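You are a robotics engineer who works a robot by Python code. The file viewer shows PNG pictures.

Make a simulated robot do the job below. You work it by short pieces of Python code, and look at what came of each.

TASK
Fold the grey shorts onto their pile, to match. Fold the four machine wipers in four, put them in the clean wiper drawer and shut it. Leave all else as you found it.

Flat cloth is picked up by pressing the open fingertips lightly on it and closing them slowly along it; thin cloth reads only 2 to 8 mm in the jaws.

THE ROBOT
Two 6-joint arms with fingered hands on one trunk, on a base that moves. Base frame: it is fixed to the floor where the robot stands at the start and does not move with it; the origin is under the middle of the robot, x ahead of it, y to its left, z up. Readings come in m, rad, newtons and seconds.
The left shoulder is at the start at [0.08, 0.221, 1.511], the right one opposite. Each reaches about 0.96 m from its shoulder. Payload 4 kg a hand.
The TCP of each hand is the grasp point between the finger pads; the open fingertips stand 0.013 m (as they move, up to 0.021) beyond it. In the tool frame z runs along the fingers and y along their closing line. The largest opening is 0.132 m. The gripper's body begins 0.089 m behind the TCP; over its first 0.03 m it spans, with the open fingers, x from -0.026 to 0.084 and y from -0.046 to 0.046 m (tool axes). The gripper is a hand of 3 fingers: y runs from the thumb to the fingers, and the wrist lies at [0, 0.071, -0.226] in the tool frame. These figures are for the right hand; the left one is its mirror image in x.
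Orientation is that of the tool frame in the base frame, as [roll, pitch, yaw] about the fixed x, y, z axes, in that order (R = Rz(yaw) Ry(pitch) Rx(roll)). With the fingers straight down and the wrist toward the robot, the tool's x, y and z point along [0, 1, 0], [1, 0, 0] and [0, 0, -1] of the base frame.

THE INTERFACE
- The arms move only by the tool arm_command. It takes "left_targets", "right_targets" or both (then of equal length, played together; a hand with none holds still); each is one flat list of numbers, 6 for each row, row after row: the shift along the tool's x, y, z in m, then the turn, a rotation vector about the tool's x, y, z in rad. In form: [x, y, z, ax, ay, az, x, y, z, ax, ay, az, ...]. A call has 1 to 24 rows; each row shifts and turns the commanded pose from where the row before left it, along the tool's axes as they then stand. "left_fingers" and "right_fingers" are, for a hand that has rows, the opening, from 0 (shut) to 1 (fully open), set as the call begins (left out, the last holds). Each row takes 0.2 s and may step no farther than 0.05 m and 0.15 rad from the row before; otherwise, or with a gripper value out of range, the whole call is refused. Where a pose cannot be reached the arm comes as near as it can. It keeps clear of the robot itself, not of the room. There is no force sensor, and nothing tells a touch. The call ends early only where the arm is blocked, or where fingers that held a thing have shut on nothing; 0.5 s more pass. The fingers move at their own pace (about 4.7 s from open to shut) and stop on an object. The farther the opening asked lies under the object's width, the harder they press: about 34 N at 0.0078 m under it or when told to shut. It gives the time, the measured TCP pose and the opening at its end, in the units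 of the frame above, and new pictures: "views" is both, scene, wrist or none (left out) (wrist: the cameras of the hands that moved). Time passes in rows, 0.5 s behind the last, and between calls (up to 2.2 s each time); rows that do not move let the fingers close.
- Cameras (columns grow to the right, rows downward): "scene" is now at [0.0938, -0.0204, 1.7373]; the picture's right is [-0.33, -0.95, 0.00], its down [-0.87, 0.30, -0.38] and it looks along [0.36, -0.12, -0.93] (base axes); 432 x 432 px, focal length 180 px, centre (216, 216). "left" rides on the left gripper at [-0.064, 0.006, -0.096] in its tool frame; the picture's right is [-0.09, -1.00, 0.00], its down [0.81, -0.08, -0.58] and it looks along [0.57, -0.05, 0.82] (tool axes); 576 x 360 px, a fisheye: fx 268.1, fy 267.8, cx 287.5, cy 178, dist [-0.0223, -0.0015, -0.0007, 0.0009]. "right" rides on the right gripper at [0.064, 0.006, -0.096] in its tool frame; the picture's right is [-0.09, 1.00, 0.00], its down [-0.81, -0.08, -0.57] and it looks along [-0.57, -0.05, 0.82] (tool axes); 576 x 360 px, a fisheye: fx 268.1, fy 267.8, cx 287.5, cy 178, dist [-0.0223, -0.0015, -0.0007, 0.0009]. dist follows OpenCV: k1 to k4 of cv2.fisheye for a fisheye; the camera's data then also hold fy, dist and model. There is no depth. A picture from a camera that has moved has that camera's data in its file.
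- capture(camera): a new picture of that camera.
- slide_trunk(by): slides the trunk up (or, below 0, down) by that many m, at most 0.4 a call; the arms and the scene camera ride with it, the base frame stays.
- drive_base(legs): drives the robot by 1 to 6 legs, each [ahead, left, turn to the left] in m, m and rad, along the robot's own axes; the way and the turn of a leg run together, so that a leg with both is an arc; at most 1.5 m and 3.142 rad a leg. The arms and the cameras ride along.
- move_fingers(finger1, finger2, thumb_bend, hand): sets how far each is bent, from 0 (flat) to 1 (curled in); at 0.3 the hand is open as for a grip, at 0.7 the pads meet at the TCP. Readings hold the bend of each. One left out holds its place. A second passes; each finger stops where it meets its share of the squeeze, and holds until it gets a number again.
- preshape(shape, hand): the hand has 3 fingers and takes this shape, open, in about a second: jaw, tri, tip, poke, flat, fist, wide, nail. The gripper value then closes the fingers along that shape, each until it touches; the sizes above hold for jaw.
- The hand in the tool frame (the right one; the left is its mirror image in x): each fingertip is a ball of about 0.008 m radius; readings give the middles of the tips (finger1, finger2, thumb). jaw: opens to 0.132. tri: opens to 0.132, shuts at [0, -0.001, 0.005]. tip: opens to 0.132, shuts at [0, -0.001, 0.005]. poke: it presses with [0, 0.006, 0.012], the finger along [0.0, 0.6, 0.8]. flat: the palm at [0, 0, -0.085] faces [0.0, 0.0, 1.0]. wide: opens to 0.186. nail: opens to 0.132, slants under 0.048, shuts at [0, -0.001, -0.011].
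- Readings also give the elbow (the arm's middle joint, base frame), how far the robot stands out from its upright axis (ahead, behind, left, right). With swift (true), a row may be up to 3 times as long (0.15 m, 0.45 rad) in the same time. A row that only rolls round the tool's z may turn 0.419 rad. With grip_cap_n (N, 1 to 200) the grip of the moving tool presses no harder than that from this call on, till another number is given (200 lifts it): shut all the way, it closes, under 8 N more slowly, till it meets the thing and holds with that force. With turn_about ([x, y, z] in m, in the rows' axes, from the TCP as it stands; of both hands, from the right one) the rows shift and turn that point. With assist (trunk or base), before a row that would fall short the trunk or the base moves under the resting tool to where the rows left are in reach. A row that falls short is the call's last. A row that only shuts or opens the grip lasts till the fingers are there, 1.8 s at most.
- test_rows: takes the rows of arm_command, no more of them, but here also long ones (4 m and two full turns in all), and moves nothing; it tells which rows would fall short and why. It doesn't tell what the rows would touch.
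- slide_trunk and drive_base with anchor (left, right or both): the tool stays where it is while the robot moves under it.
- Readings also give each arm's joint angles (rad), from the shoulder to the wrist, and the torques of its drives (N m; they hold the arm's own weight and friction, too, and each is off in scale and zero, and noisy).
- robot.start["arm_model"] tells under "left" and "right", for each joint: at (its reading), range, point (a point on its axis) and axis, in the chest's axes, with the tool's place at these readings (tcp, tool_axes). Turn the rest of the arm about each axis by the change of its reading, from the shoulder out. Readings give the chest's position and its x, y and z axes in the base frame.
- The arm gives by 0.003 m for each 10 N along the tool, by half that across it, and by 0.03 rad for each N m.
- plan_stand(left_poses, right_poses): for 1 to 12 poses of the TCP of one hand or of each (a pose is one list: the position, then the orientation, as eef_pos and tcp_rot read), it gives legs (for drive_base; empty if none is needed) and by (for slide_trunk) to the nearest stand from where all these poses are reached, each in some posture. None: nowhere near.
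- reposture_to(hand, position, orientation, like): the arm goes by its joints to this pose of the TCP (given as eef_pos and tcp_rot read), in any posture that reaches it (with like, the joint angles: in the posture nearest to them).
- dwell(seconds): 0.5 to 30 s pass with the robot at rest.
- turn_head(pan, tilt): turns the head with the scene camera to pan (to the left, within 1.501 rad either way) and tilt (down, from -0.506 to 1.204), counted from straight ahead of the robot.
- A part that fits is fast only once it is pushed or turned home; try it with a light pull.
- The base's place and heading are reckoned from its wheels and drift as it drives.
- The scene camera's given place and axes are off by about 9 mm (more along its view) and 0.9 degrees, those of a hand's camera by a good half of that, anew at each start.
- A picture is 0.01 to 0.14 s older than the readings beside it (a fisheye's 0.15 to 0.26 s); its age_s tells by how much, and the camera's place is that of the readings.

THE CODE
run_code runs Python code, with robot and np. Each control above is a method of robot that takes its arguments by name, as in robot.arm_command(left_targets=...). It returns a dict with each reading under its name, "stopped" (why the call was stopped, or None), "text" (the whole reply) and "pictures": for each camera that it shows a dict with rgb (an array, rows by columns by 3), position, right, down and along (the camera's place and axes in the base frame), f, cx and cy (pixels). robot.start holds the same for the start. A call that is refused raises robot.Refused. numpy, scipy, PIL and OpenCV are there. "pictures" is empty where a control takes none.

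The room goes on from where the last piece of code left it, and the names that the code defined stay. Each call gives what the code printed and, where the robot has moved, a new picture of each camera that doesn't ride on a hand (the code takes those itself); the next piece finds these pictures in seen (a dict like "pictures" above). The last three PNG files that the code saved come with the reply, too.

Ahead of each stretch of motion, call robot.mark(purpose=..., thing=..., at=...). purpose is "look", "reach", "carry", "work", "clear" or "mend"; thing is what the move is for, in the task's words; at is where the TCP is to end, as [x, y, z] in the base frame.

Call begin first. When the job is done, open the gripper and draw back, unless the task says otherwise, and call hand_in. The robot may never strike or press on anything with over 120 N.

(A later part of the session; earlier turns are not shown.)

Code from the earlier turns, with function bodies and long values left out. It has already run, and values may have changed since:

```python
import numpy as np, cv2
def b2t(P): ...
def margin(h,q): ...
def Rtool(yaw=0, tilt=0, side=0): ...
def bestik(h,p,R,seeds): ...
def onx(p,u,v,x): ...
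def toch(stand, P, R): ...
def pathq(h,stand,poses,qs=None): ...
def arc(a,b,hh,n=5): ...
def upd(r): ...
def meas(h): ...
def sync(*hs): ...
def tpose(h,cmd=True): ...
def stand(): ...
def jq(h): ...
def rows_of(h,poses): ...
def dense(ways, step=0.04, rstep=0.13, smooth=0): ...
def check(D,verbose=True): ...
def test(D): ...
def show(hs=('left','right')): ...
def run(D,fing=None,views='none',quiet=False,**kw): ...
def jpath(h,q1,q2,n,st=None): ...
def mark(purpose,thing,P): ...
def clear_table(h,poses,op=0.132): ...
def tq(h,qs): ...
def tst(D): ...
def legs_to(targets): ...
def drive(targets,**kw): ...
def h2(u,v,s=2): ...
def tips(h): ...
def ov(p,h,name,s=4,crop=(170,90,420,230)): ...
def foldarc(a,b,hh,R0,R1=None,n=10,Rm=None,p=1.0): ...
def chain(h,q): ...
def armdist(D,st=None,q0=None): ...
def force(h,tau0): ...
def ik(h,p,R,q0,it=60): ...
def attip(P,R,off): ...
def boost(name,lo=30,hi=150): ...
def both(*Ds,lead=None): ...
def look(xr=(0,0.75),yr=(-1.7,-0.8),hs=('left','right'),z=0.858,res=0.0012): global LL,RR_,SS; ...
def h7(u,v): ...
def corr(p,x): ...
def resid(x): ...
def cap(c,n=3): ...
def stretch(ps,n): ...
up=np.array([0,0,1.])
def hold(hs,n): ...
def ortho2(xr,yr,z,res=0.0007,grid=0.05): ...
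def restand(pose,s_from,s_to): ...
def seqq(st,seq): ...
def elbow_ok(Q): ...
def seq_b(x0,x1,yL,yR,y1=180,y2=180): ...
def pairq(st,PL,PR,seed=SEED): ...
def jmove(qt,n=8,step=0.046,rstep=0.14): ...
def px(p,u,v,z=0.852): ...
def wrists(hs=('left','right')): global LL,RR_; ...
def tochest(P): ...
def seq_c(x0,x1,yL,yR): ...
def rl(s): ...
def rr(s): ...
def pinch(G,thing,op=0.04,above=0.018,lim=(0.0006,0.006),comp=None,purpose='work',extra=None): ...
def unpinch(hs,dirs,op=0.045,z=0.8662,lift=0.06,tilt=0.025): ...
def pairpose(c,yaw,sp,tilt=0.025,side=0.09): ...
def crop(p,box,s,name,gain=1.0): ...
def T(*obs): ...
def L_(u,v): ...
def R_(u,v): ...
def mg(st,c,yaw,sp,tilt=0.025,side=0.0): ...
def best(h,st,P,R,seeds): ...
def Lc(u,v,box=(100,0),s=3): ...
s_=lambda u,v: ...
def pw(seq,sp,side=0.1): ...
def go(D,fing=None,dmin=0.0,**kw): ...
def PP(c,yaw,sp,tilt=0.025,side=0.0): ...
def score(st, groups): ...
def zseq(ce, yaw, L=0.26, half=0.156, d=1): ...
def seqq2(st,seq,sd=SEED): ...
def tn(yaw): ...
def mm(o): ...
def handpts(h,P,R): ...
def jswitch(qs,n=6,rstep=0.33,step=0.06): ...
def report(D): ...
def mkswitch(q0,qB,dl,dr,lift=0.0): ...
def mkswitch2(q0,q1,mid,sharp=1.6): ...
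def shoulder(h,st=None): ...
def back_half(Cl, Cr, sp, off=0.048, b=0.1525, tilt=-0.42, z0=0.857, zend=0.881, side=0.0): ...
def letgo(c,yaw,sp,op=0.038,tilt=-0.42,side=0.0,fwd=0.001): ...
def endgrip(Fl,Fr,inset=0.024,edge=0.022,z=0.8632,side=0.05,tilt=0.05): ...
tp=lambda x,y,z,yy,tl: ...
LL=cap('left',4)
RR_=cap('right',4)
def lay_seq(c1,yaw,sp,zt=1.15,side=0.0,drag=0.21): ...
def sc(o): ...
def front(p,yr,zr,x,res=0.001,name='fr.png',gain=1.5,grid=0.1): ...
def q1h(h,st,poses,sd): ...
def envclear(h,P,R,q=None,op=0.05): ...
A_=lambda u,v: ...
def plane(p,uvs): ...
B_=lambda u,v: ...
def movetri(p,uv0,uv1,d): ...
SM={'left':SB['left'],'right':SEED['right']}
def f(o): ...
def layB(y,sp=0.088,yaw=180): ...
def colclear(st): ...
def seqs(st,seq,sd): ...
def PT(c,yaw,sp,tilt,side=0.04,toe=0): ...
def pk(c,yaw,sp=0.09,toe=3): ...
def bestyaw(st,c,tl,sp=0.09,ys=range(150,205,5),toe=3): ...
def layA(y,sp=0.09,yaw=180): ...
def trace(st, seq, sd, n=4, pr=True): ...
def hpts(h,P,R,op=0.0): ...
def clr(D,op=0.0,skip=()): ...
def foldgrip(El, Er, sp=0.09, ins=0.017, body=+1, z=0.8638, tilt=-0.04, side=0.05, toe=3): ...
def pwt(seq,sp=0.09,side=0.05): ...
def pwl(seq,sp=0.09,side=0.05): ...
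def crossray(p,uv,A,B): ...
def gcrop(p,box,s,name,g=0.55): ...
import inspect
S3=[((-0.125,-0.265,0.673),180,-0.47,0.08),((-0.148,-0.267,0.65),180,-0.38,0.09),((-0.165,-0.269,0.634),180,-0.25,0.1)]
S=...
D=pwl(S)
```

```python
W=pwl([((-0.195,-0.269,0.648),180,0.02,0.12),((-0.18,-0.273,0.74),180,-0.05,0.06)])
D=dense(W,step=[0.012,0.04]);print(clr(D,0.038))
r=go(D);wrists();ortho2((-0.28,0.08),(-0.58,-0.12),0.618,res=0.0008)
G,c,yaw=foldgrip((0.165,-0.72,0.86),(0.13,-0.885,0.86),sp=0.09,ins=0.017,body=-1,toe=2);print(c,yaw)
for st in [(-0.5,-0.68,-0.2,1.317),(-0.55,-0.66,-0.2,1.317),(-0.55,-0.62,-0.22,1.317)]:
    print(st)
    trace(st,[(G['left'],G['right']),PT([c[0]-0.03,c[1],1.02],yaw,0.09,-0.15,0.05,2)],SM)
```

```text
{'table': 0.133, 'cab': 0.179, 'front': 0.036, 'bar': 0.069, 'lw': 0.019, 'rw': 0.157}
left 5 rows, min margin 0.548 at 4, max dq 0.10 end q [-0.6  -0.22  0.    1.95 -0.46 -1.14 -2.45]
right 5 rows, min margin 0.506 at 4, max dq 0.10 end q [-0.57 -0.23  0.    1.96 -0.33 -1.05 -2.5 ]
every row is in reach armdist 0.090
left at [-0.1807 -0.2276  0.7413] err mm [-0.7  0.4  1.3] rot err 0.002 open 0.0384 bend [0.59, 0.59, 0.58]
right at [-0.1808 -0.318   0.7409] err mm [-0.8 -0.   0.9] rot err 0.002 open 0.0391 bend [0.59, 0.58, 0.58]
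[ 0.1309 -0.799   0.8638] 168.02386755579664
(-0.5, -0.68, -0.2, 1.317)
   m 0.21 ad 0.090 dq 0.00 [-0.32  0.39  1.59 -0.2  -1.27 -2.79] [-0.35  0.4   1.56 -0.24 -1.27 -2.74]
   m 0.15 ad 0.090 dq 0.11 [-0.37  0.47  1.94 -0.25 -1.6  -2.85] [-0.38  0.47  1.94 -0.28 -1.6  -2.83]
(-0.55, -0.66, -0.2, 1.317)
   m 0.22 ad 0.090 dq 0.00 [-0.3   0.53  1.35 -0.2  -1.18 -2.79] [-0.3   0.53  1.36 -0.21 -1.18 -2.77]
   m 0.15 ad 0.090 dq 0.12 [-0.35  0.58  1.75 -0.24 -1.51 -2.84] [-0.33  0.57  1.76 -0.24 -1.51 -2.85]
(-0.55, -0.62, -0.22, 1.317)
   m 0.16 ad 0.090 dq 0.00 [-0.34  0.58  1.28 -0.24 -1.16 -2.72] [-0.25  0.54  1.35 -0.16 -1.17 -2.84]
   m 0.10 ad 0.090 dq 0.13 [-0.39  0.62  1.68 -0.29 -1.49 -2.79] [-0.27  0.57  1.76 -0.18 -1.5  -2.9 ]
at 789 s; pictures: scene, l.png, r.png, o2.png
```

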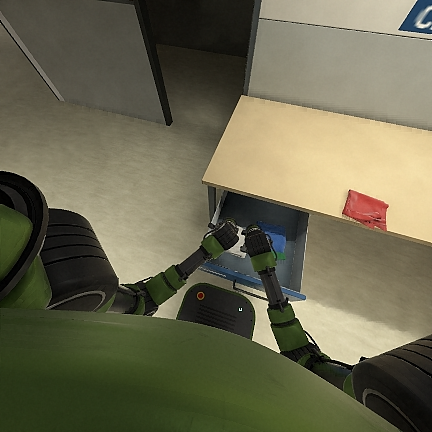

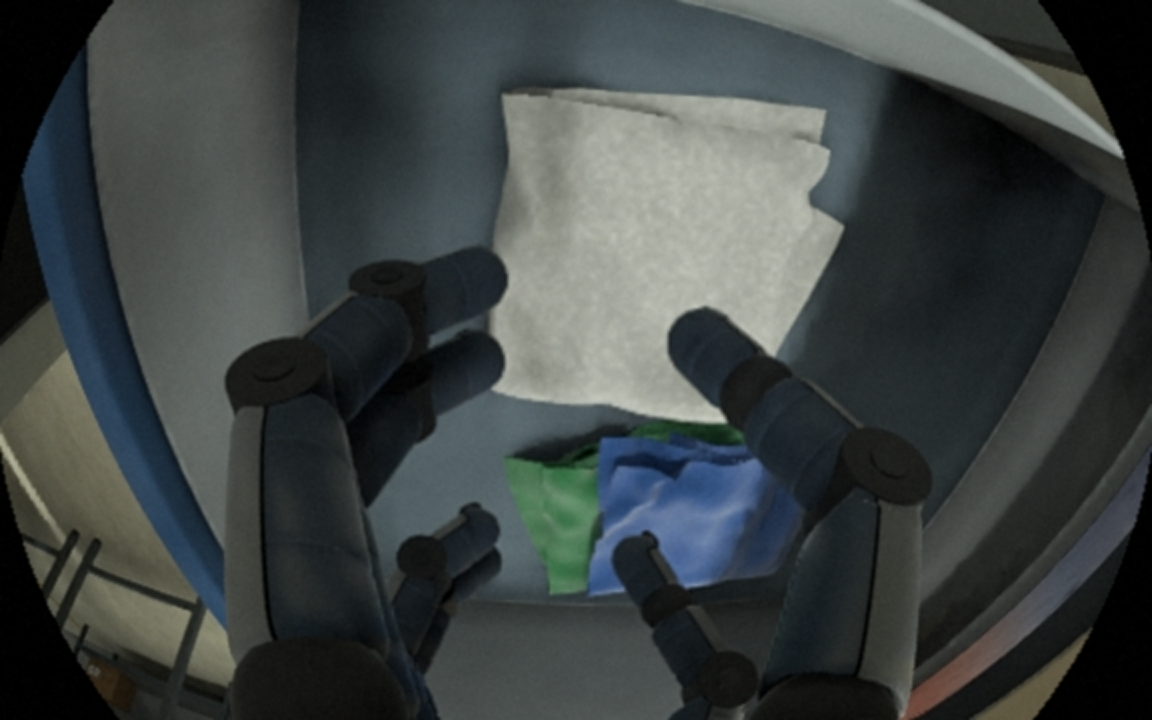

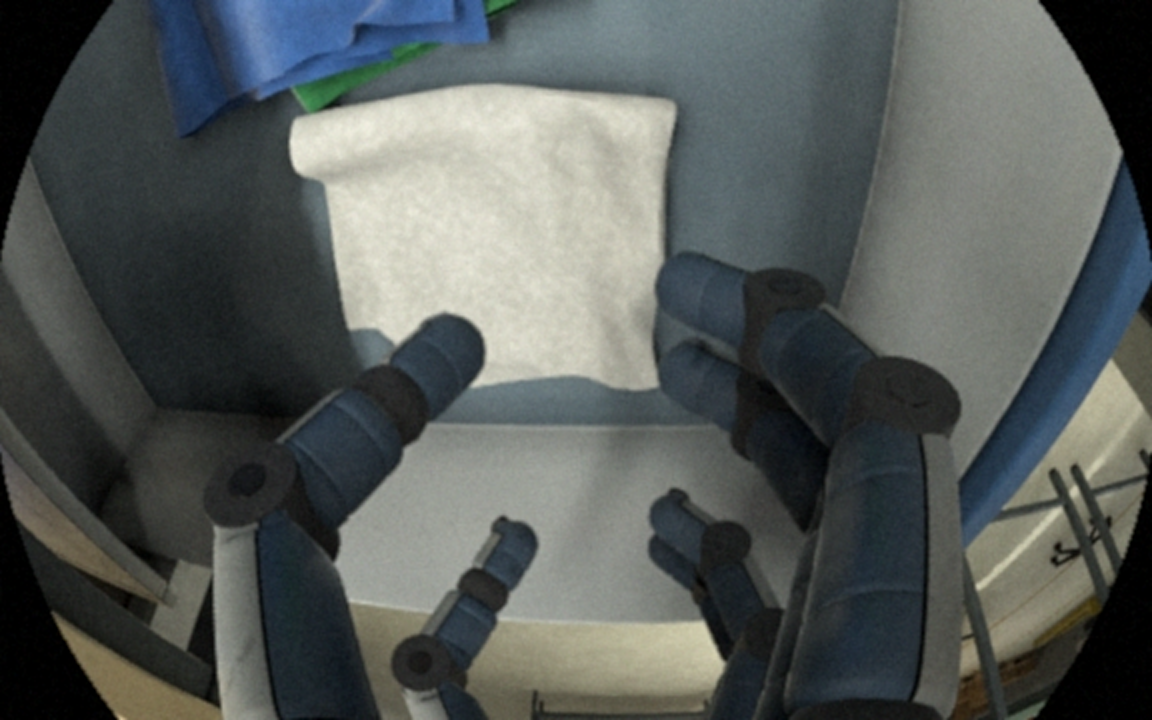

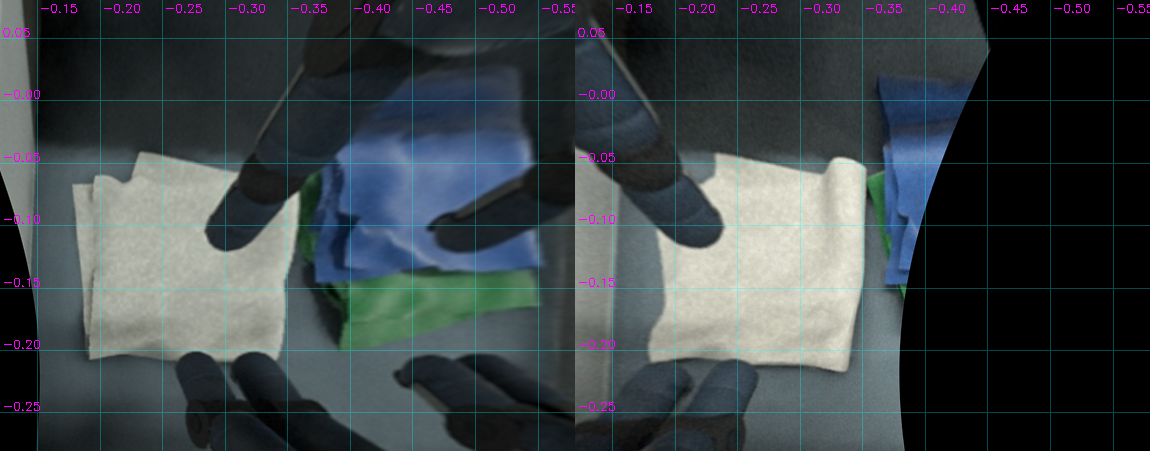

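```python
W=pwl([((-0.125,-0.28,0.87),180,-0.1,0.02),((-0.05,-0.283,0.96),179,-0.1,0),((0.02,-0.286,0.985),179,-0.08,0)])
D=dense(W,step=0.045,smooth=1);print(clr(D,0.038))
mark('reach','red machine wiper',(0.13,-0.8,0.864))
r=go(D)
if not r.get('bad'):
    drive([(-0.55,-0.665,-0.2)])
    print(tpose('left')[0],tpose('right')[0])
    D=dense(pwt([((0.128,-0.798,0.945),168,-0.04,2)]),step=0.04,smooth=1)
    r=go(D);wrists();ortho2((-0.05,0.25),(-0.95,-0.65),0.858)
```

```text
{'table': 0.092, 'cab': 0.15, 'front': 0.088, 'bar': 0.165, 'lw': 0.098, 'rw': 0.211}
left 8 rows, min margin 0.152 at 7, max dq 0.12 end q [-0.35  0.45  0.    1.88 -0.21 -1.57 -2.85]
right 8 rows, min margin 0.147 at 7, max dq 0.12 end q [-0.36  0.45  0.    1.87 -0.21 -1.57 -2.86]
every row is in reach armdist 0.090
left at [ 0.0196 -0.2402  0.9867] err mm [-1.2  0.8  1.7] rot err 0.002 open 0.0384 bend [0.59, 0.59, 0.58]
right at [ 0.0187 -0.3303  0.986 ] err mm [-0.5  0.6  1. ] rot err 0.009 open 0.0391 bend [0.59, 0.58, 0.58]
stopped None stand [-0.549 -0.67  -0.201  1.317]
[ 0.0578 -0.7459  0.9861] [ 0.0405 -0.834   0.9858]
left 3 rows, min margin 0.151 at 0, max dq 0.13 end q [-0.29  0.58  0.    1.52 -0.17 -1.39 -2.84]
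right 3 rows, min margin 0.166 at 0, max dq 0.14 end q [-0.33  0.6   0.    1.5  -0.21 -1.38 -2.79]
every row is in reach armdist 0.090
left at [ 0.1372 -0.7558  0.9455] err mm [-0.2 -1.8  0.5] rot err 0.003 open 0.0384 bend [0.59, 0.59, 0.58]
right at [ 0.1186 -0.8437  0.9448] err mm [-0.1 -1.7 -0.2] rot err 0.003 open 0.0391 bend [0.59, 0.58, 0.58]
at 795 s; pictures: scene, l.png, r.png, o2.png
```

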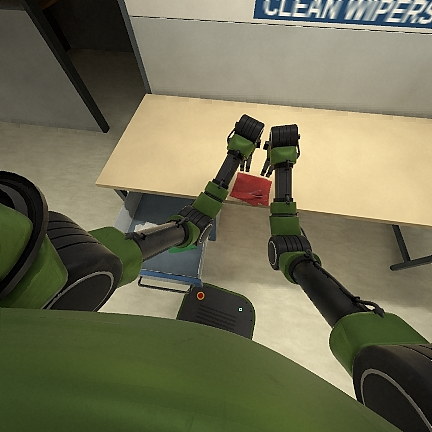

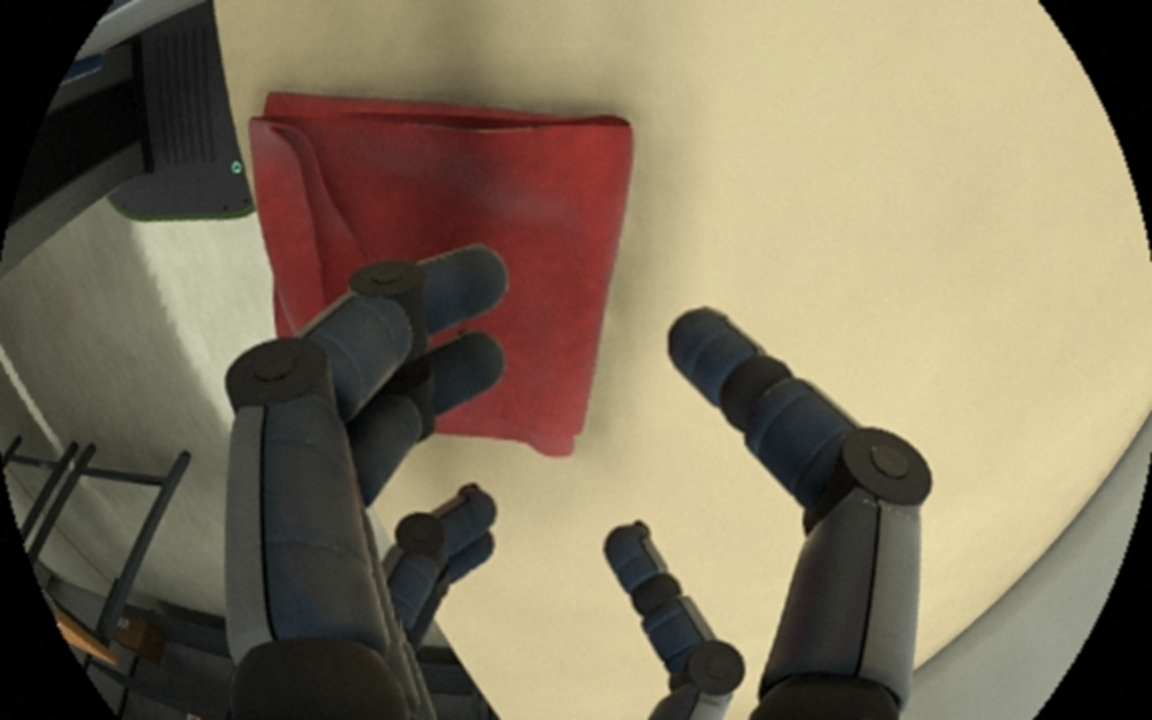

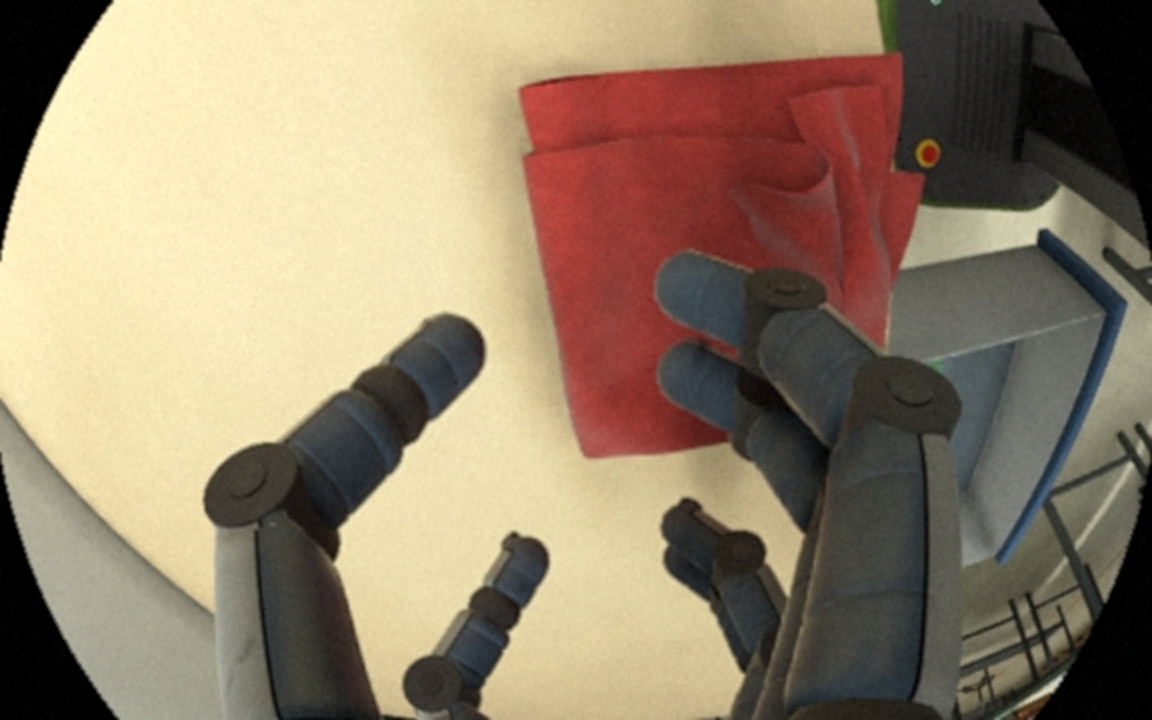

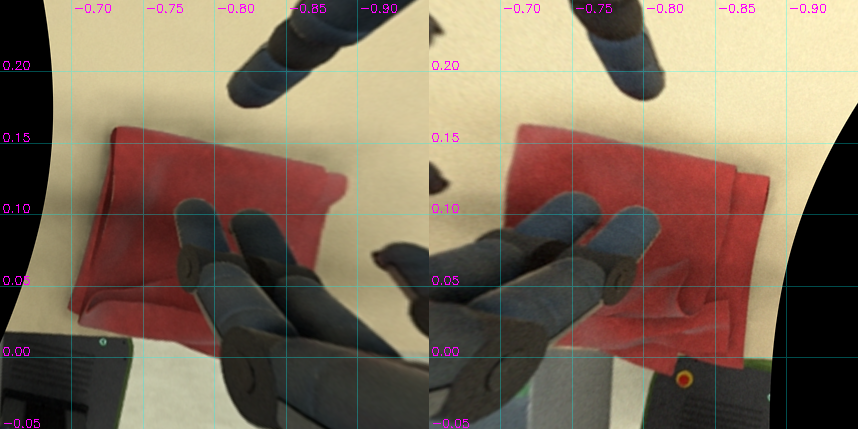

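```python
print(T(L_(631,124),R_(586,456)),T(L_(583,432),R_(524,156)))
G,c,yaw=foldgrip((0.161,-0.722,0.86),(0.130,-0.878,0.86),sp=0.09,ins=0.017,body=-1,tilt=0.07,toe=2);print(c,yaw)
check({h:[G[h]] for h in G})
ok=pinch(G,'red machine wiper',op=0.038,above=0.025,purpose='carry',lim=(0.0003,0.007));print(ok)
t=np.array([np.cos(np.radians(yaw-180)),np.sin(np.radians(yaw-180)),0]);cw,yw=c.copy(),yaw
if ok:
    r=go(dense(pwt([(c+up*0.012,yaw,0.05,2),(c+up*0.04+t*0.005,yaw,0.0,2)]),step=[0.008,0.015]))
wrists()
```

```text
(array([ 0.159, -0.728,  0.87 ]), array([0.001, 0.001])) (array([ 0.133, -0.867,  0.866]), array([0.002, 0.002]))
[ 0.1288 -0.7967  0.8638] 168.76071580030234
left 1 rows, min margin 0.192 at 0, max dq 0.24 end q [-0.27  0.58  0.    1.3  -0.15 -1.27 -2.81]
right 1 rows, min margin 0.223 at 0, max dq 0.25 end q [-0.31  0.6   0.    1.26 -0.17 -1.26 -2.78]
left at [ 0.1379 -0.755   0.8666] err mm [ 0.3 -2.5  2.8] rot err 0.006 open 0.0384 bend [0.59, 0.59, 0.58]
right at [ 0.1202 -0.8427  0.8663] err mm [ 0.2 -1.9  2.5] rot err 0.004 open 0.0391 bend [0.59, 0.58, 0.58]
left at [ 0.138  -0.7562  0.8666] err mm [ 0.4 -3.7  2.8] rot err 0.006 open 0.0031 bend [0.7, 0.7, 0.69]
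right at [ 0.1207 -0.8418  0.8663] err mm [ 0.6 -1.   2.5] rot err 0.004 open 0.0082 bend [0.7, 0.71, 0.67]
held? {'left': True, 'right': True}
True
left 4 rows, min margin 0.183 at 3, max dq 0.04 end q [-0.28  0.58  0.    1.41 -0.17 -1.31 -2.82]
right 4 rows, min margin 0.213 at 3, max dq 0.04 end q [-0.32  0.6   0.    1.38 -0.19 -1.3  -2.79]
every row is in reach armdist 0.090
left at [ 0.1424 -0.7564  0.9039] err mm [-0.1 -2.8  0.1] rot err 0.005 open 0.0027 bend [0.7, 0.7, 0.69]
right at [ 0.1249 -0.8432  0.9036] err mm [-0.  -1.4 -0.2] rot err 0.004 open 0.0082 bend [0.71, 0.71, 0.67]
at 802 s; pictures: scene, l.png, r.png
```

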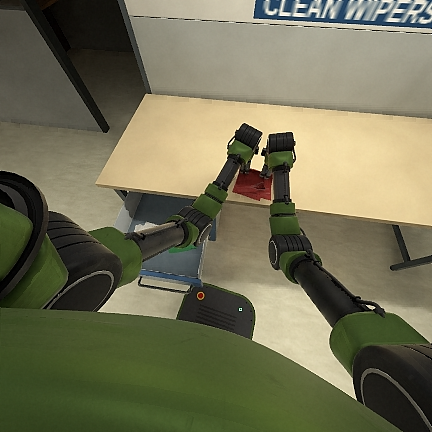

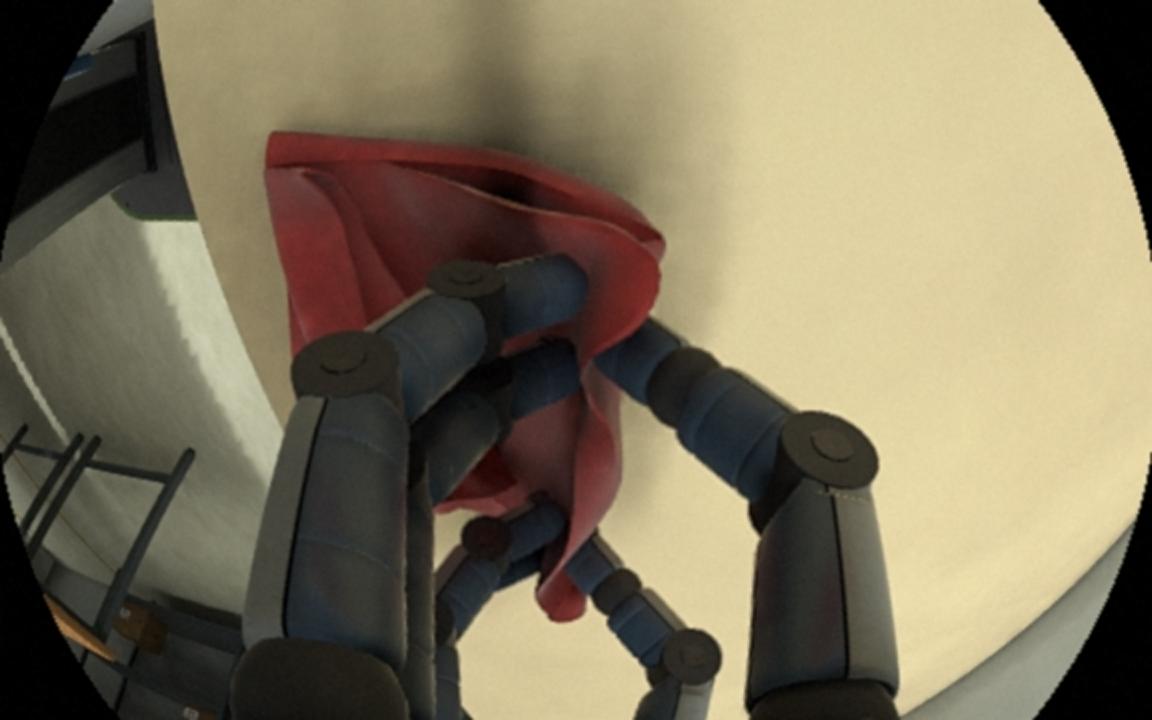

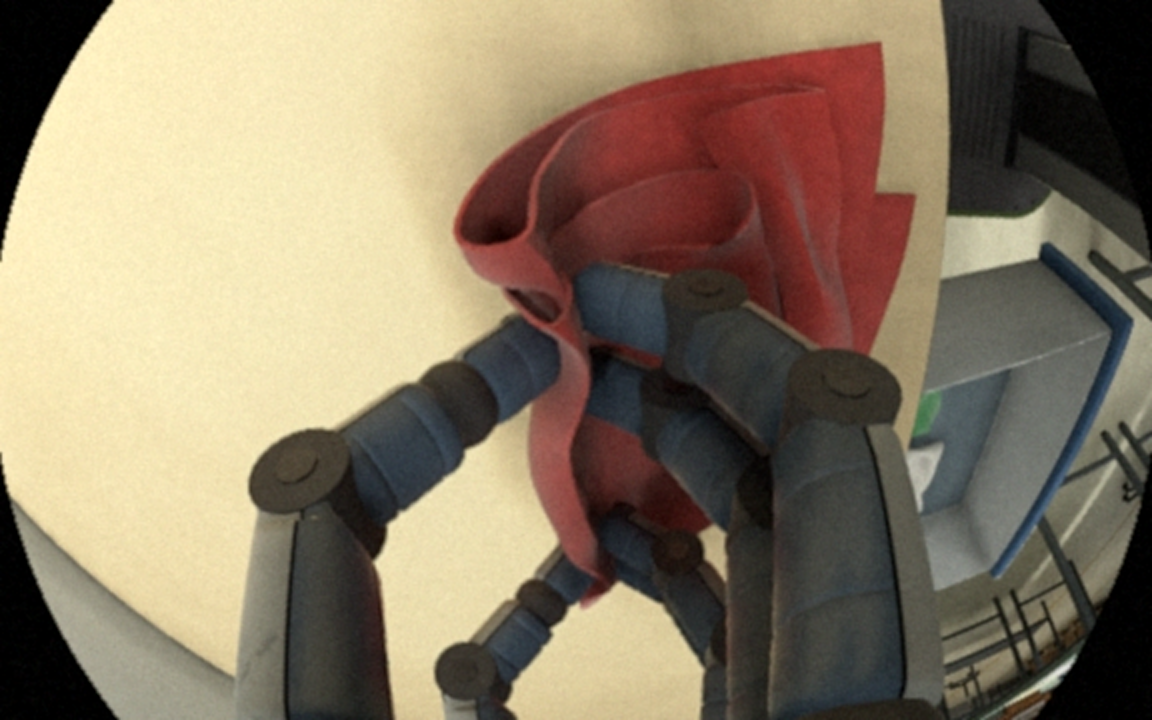

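```python
mark('carry','red machine wiper',(-0.07,-0.27,0.65))
r=go(dense(pwt([(cw+up*0.10-t*0.005,yw,-0.04,2),(cw+up*0.15-t*0.02,yw,-0.1,2),(cw+up*0.19-t*0.03,yw,-0.14,2)]),step=0.025,smooth=1))
wrists()
p=cap('scene',1);gcrop(p,(205,120,305,220),8,'c.png',g=0.7)
```

```text
left 7 rows, min margin 0.127 at 6, max dq 0.07 end q [-0.32  0.62  0.    1.8  -0.23 -1.61 -2.88]
right 7 rows, min margin 0.151 at 6, max dq 0.07 end q [-0.36  0.63  0.    1.77 -0.25 -1.6  -2.85]
every row is in reach armdist 0.090
left at [ 0.1079 -0.7494  1.0535] err mm [-0.3 -2.7 -0.3] rot err 0.003 open 0.0027 bend [0.7, 0.7, 0.69]
right at [ 0.0906 -0.8362  1.0537] err mm [ 0.  -1.2 -0.1] rot err 0.005 open 0.0082 bend [0.71, 0.71, 0.67]
at 806 s; pictures: scene, l.png, r.png, c.png
```

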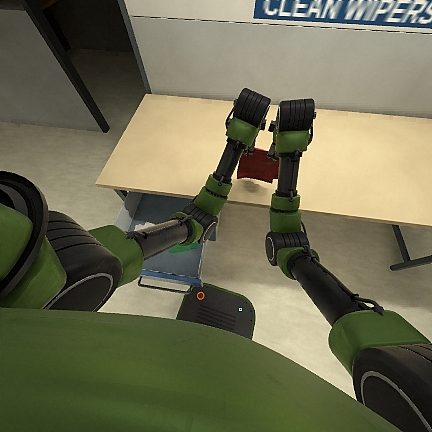

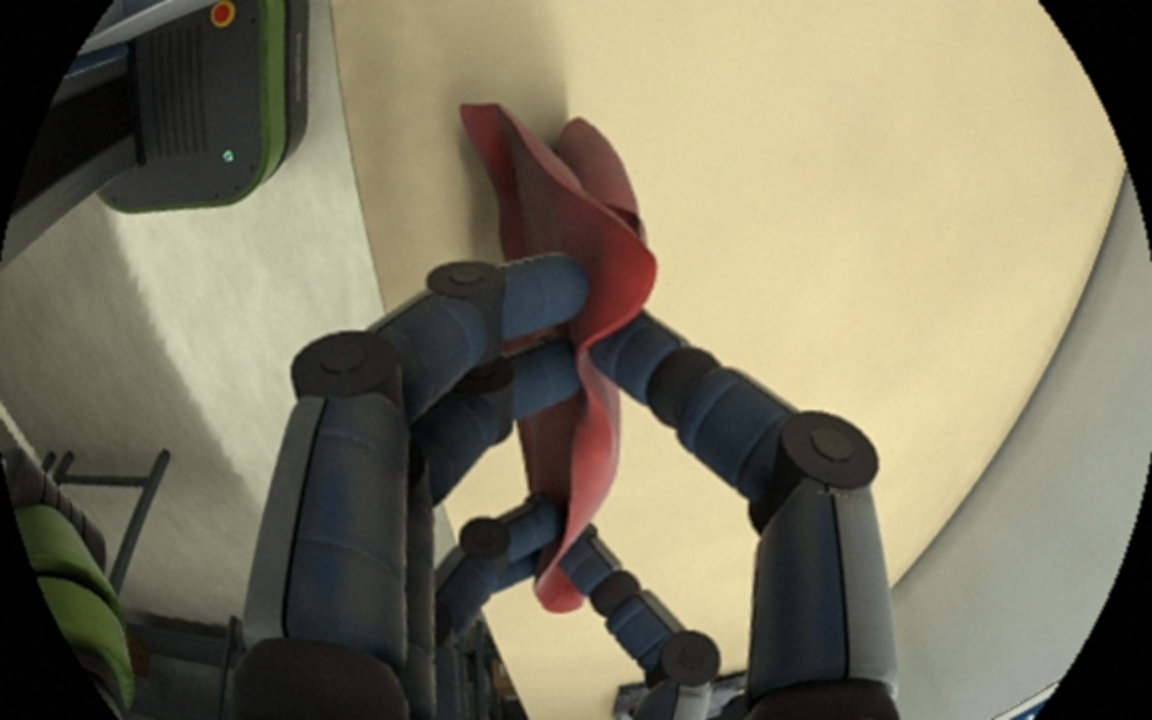

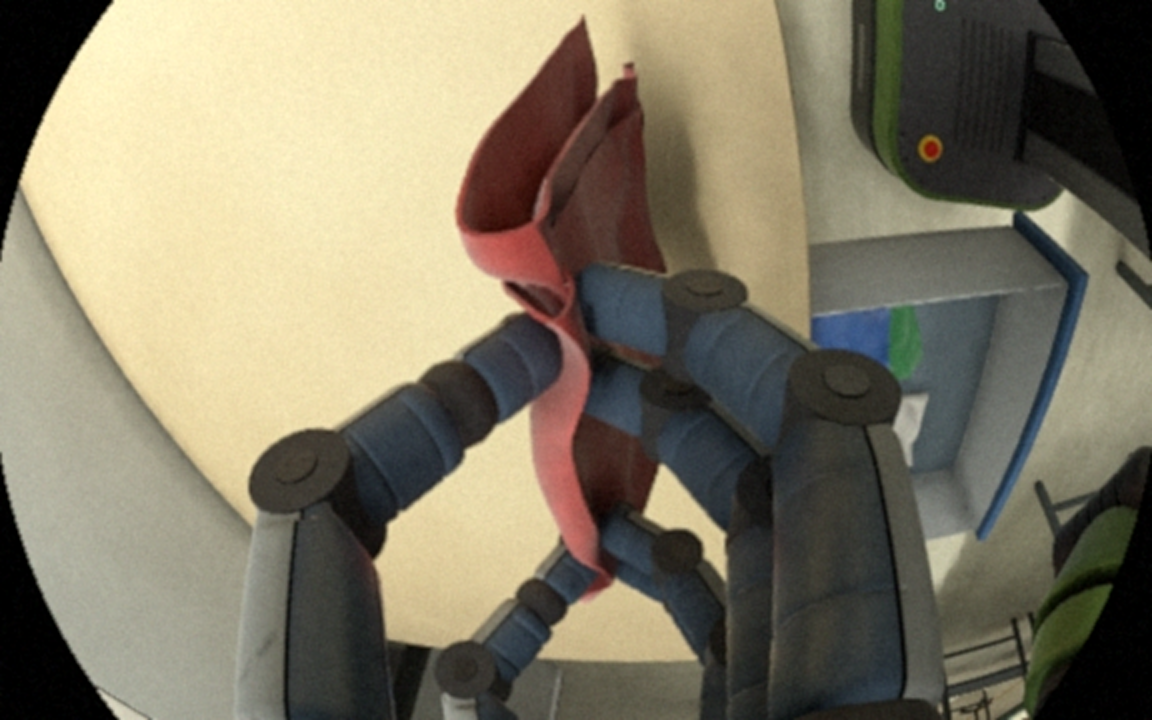

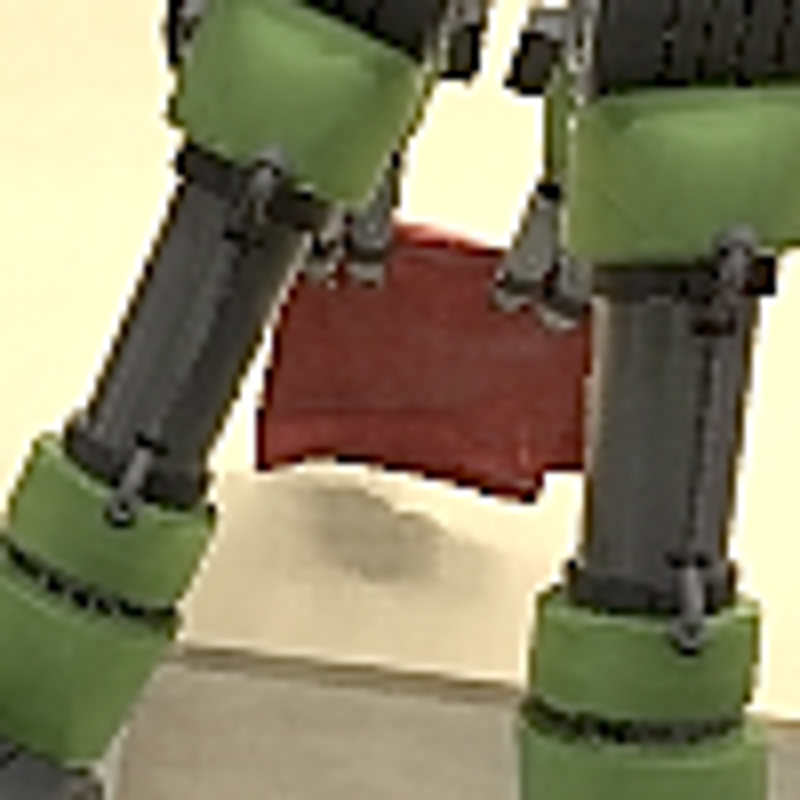

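```python
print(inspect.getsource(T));print(L_)
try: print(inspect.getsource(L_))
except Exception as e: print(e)
gcrop(LL,(210,35,350,175),6,'a.png');gcrop(RR_,(215,0,355,150),6,'b.png')
print(T(L_(461,105),(p,237.5,178.5)))
```

```text
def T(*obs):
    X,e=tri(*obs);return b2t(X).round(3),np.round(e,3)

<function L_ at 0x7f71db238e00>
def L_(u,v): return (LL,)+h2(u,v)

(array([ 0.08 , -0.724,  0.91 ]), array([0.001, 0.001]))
at 806 s; pictures: a.png, b.png
```

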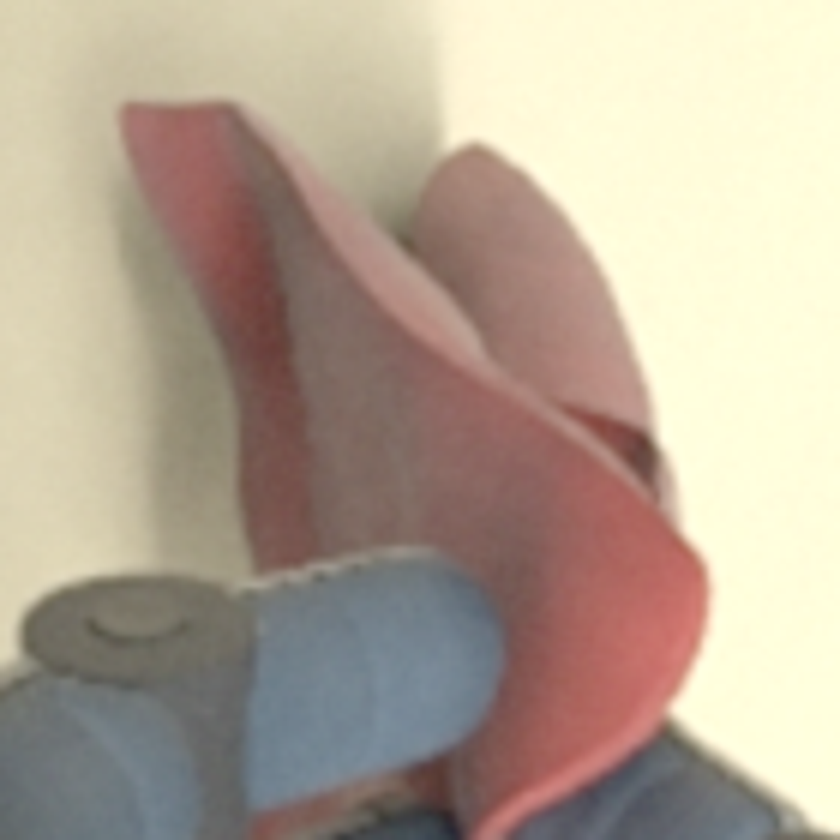

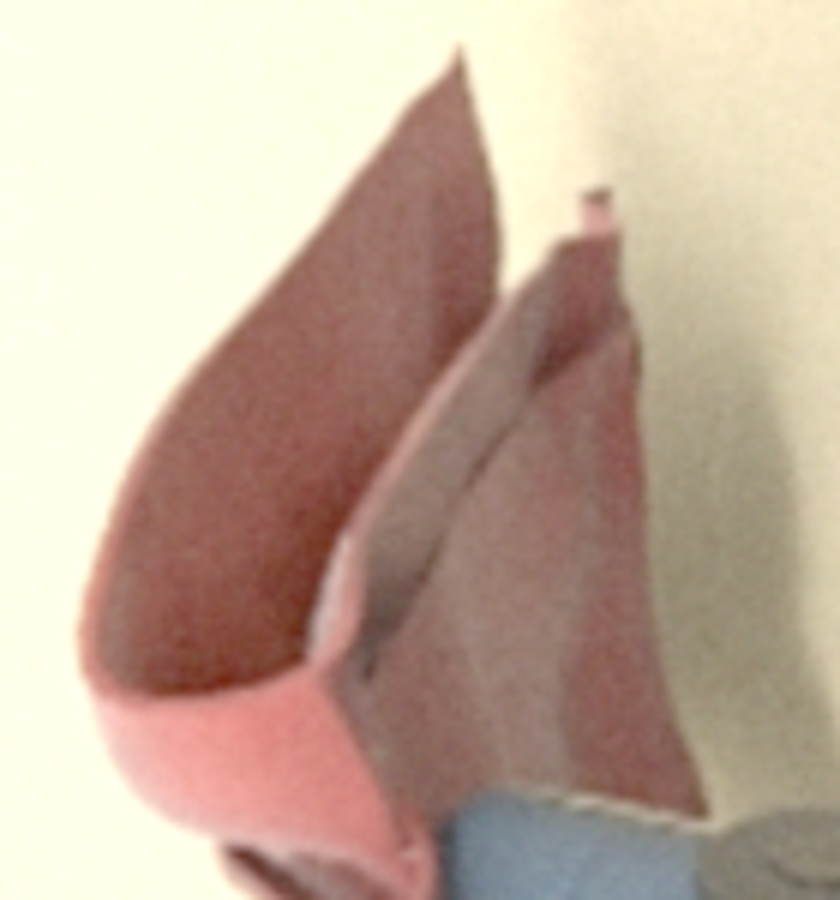

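```python
drive([(-0.587,-0.266,-0.02)])
print(tpose('left')[0],tpose('right')[0])
W=pwl([((-0.02,-0.268,1.045),179,-0.15,0.0),((-0.09,-0.265,0.98),180,-0.17,0.0),((-0.15,-0.263,0.87),180,-0.2,0.02),((-0.17,-0.262,0.79),180,-0.2,0.04)])
D=dense(W,step=0.03,smooth=1);print(clr(D))
r=go(D)
wrists();ortho2((-0.32,0.05),(-0.45,-0.1),0.62,res=0.0008)
```

```text
stopped None stand [-0.581 -0.263 -0.02   1.317]
[ 0.0772 -0.2236  1.0535] [ 0.0759 -0.3122  1.0538]
{'table': 0.137, 'cab': 0.193, 'front': 0.099, 'bar': 0.175, 'lw': 0.091, 'rw': 0.228}
left 14 rows, min margin 0.120 at 2, max dq 0.10 end q [-0.66 -0.28  0.    2.11 -0.57 -1.12 -2.4 ]
right 14 rows, min margin 0.132 at 2, max dq 0.10 end q [-0.64 -0.28  0.    2.11 -0.48 -1.05 -2.43]
every row is in reach armdist 0.089
left at [-0.17   -0.2181  0.7903] err mm [ 0.  -1.1  0.3] rot err 0.004 open 0.0027 bend [0.7, 0.71, 0.69]
right at [-0.1702 -0.3074  0.7904] err mm [-0.2 -0.4  0.4] rot err 0.003 open 0.0078 bend [0.71, 0.71, 0.67]
at 814 s; pictures: scene, l.png, r.png, o2.png
```

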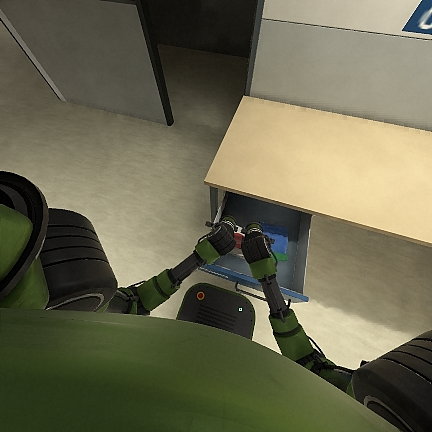

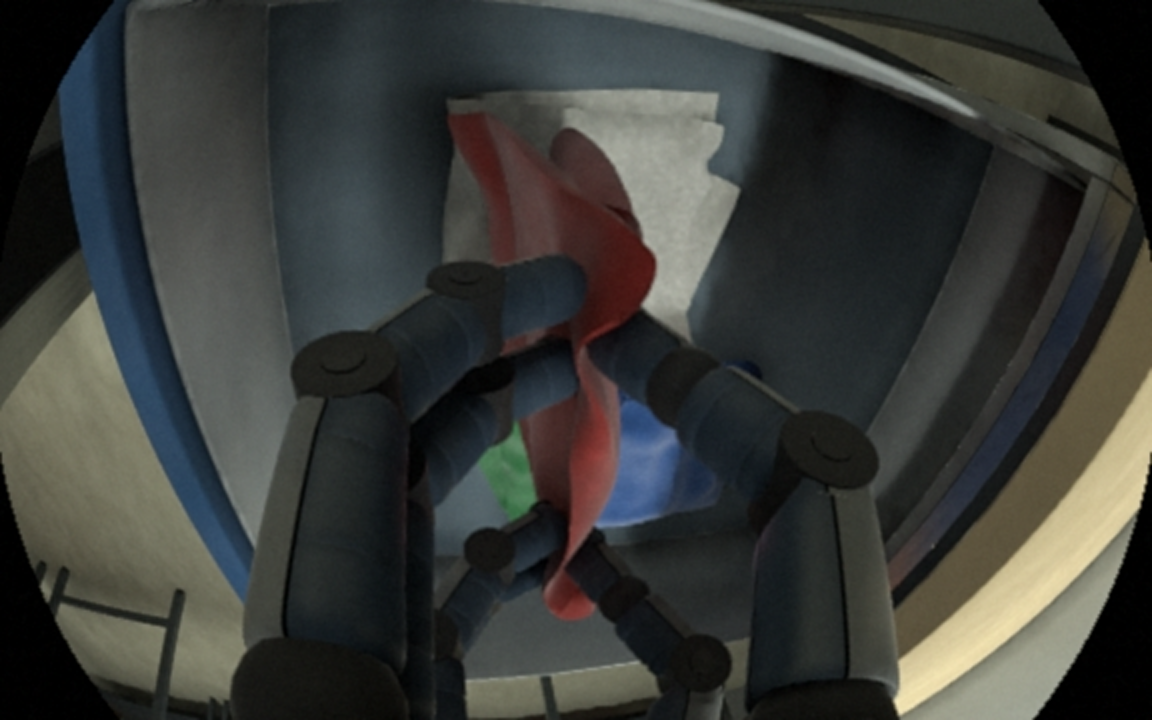

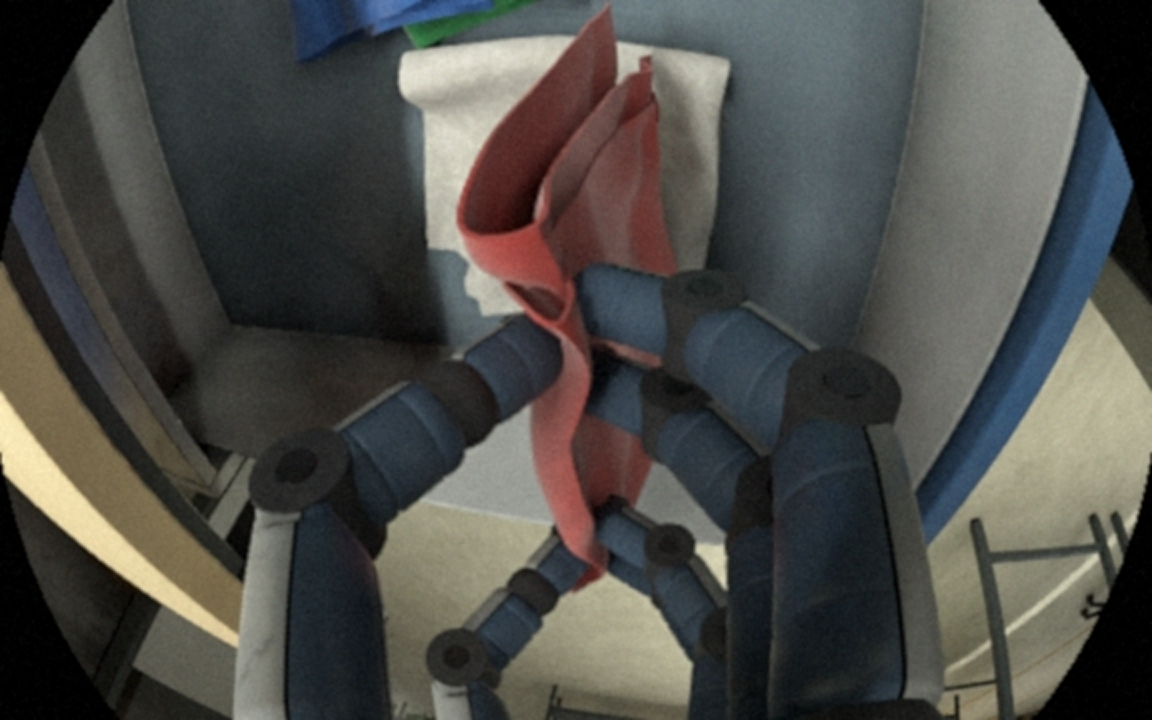

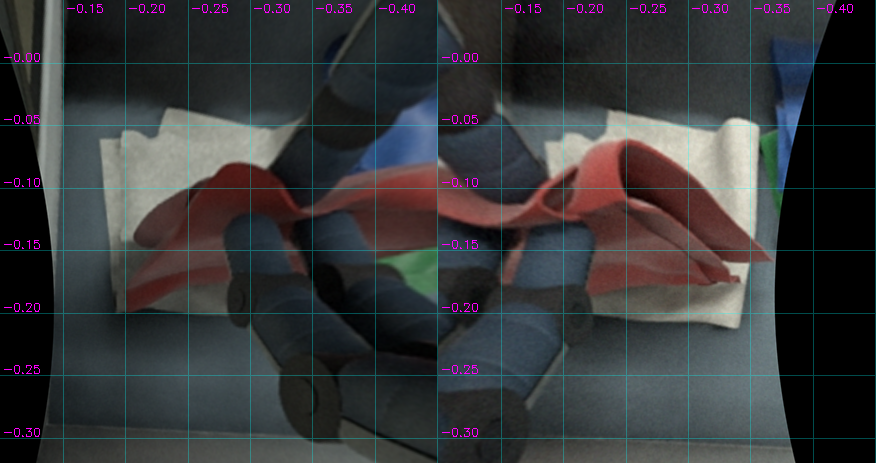

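```python
S=[((-0.167,-0.262,0.762),180,-0.2,0.05),((-0.18,-0.262,0.736),180,-0.2,0.06)]
D=dense(pwl(S),step=0.012,smooth=1);print(clr(D))
r=go(D);wrists()
```

```text
{'table': 0.142, 'cab': 0.192, 'front': 0.064, 'bar': 0.129, 'lw': 0.069, 'rw': 0.198}
left 5 rows, min margin 0.490 at 0, max dq 0.04 end q [-0.7  -0.31  0.    1.97 -0.65 -1.02 -2.27]
right 5 rows, min margin 0.489 at 0, max dq 0.04 end q [-0.65 -0.32  0.    1.98 -0.52 -0.9  -2.32]
every row is in reach armdist 0.090
left at [-0.1798 -0.2179  0.7364] err mm [ 0.2 -0.9  0.4] rot err 0.007 open 0.0027 bend [0.7, 0.71, 0.69]
right at [-0.1797 -0.3074  0.7365] err mm [ 0.3 -0.4  0.5] rot err 0.004 open 0.0078 bend [0.71, 0.71, 0.67]
at 816 s; pictures: scene, l.png, r.png
```

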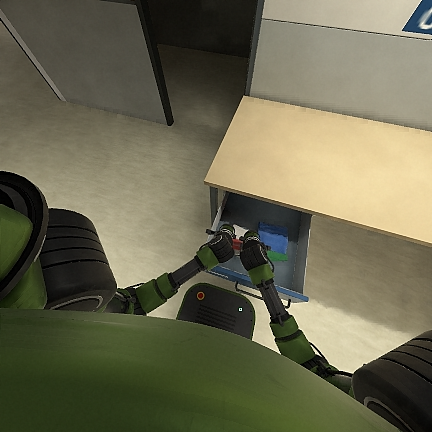

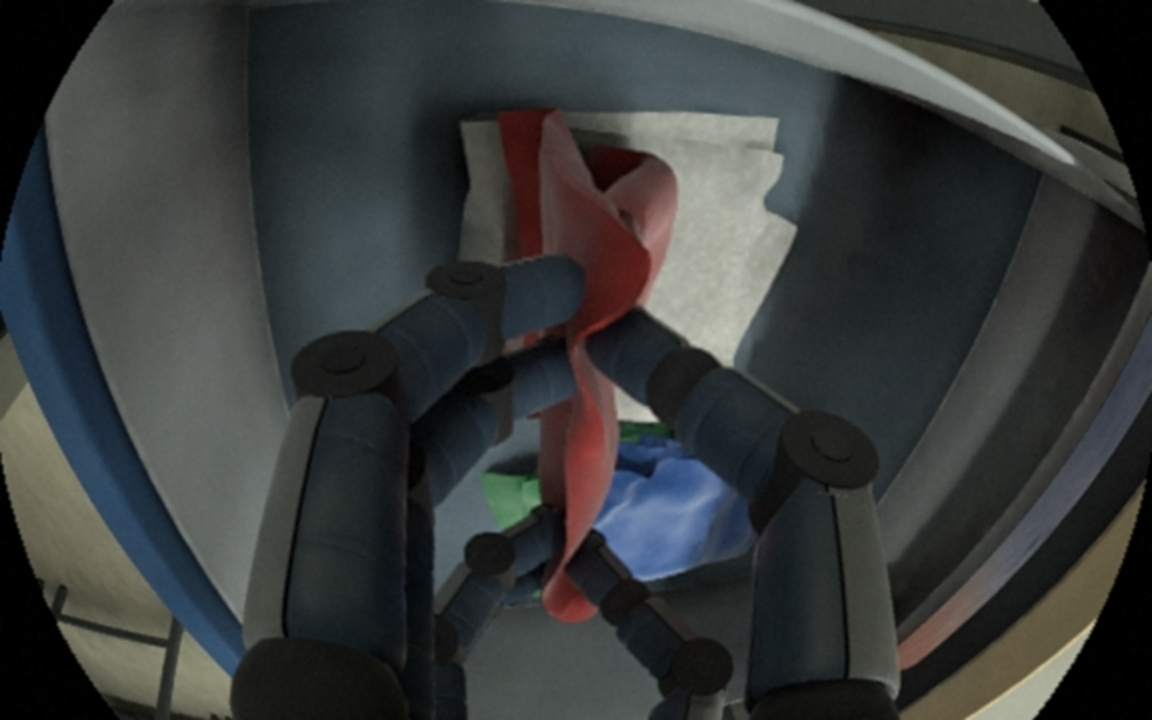

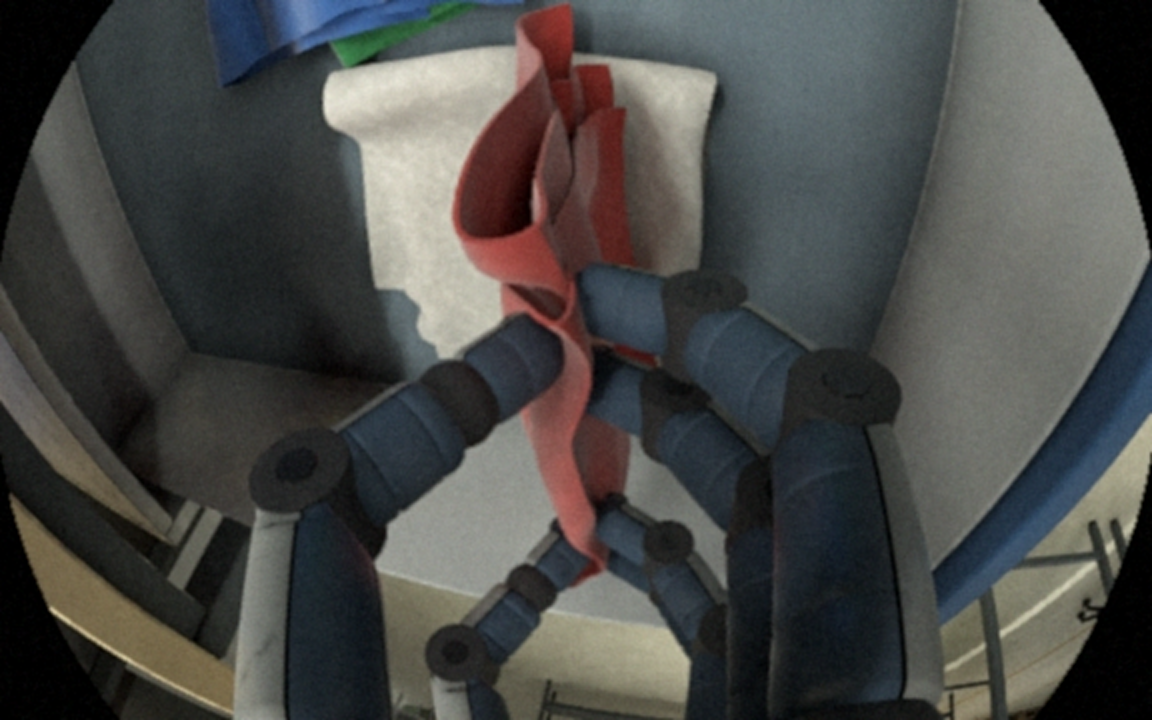

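```python
S=[((-0.15,-0.262,0.733),180,-0.22,0.06),((-0.115,-0.262,0.722),180,-0.2,0.07),((-0.087,-0.263,0.703),180,-0.14,0.08),((-0.063,-0.264,0.678),180,-0.05,0.09),((-0.046,-0.265,0.653),180,0.04,0.1)]
D=dense(pwl(S),step=0.016,smooth=1);print(clr(D))
mark('carry','red machine wiper',(-0.046,-0.265,0.653))
r=go(D);wrists()
```

```text
{'table': 0.036, 'cab': 0.067, 'front': 0.078, 'bar': 0.139, 'lw': 0.018, 'rw': 0.166}
left 11 rows, min margin 0.442 at 10, max dq 0.10 end q [-0.43  0.15  0.    1.32 -0.39 -0.91 -2.56]
right 11 rows, min margin 0.320 at 10, max dq 0.09 end q [-0.36  0.13  0.    1.34 -0.13 -0.81 -2.68]
every row is in reach armdist 0.090
left at [-0.0461 -0.2211  0.654 ] err mm [-0.1 -1.1  1. ] rot err 0.002 open 0.0031 bend [0.7, 0.71, 0.69]
right at [-0.046  -0.3105  0.6532] err mm [-0.  -0.5  0.2] rot err 0.006 open 0.0082 bend [0.71, 0.71, 0.67]
at 818 s; pictures: scene, l.png, r.png
```

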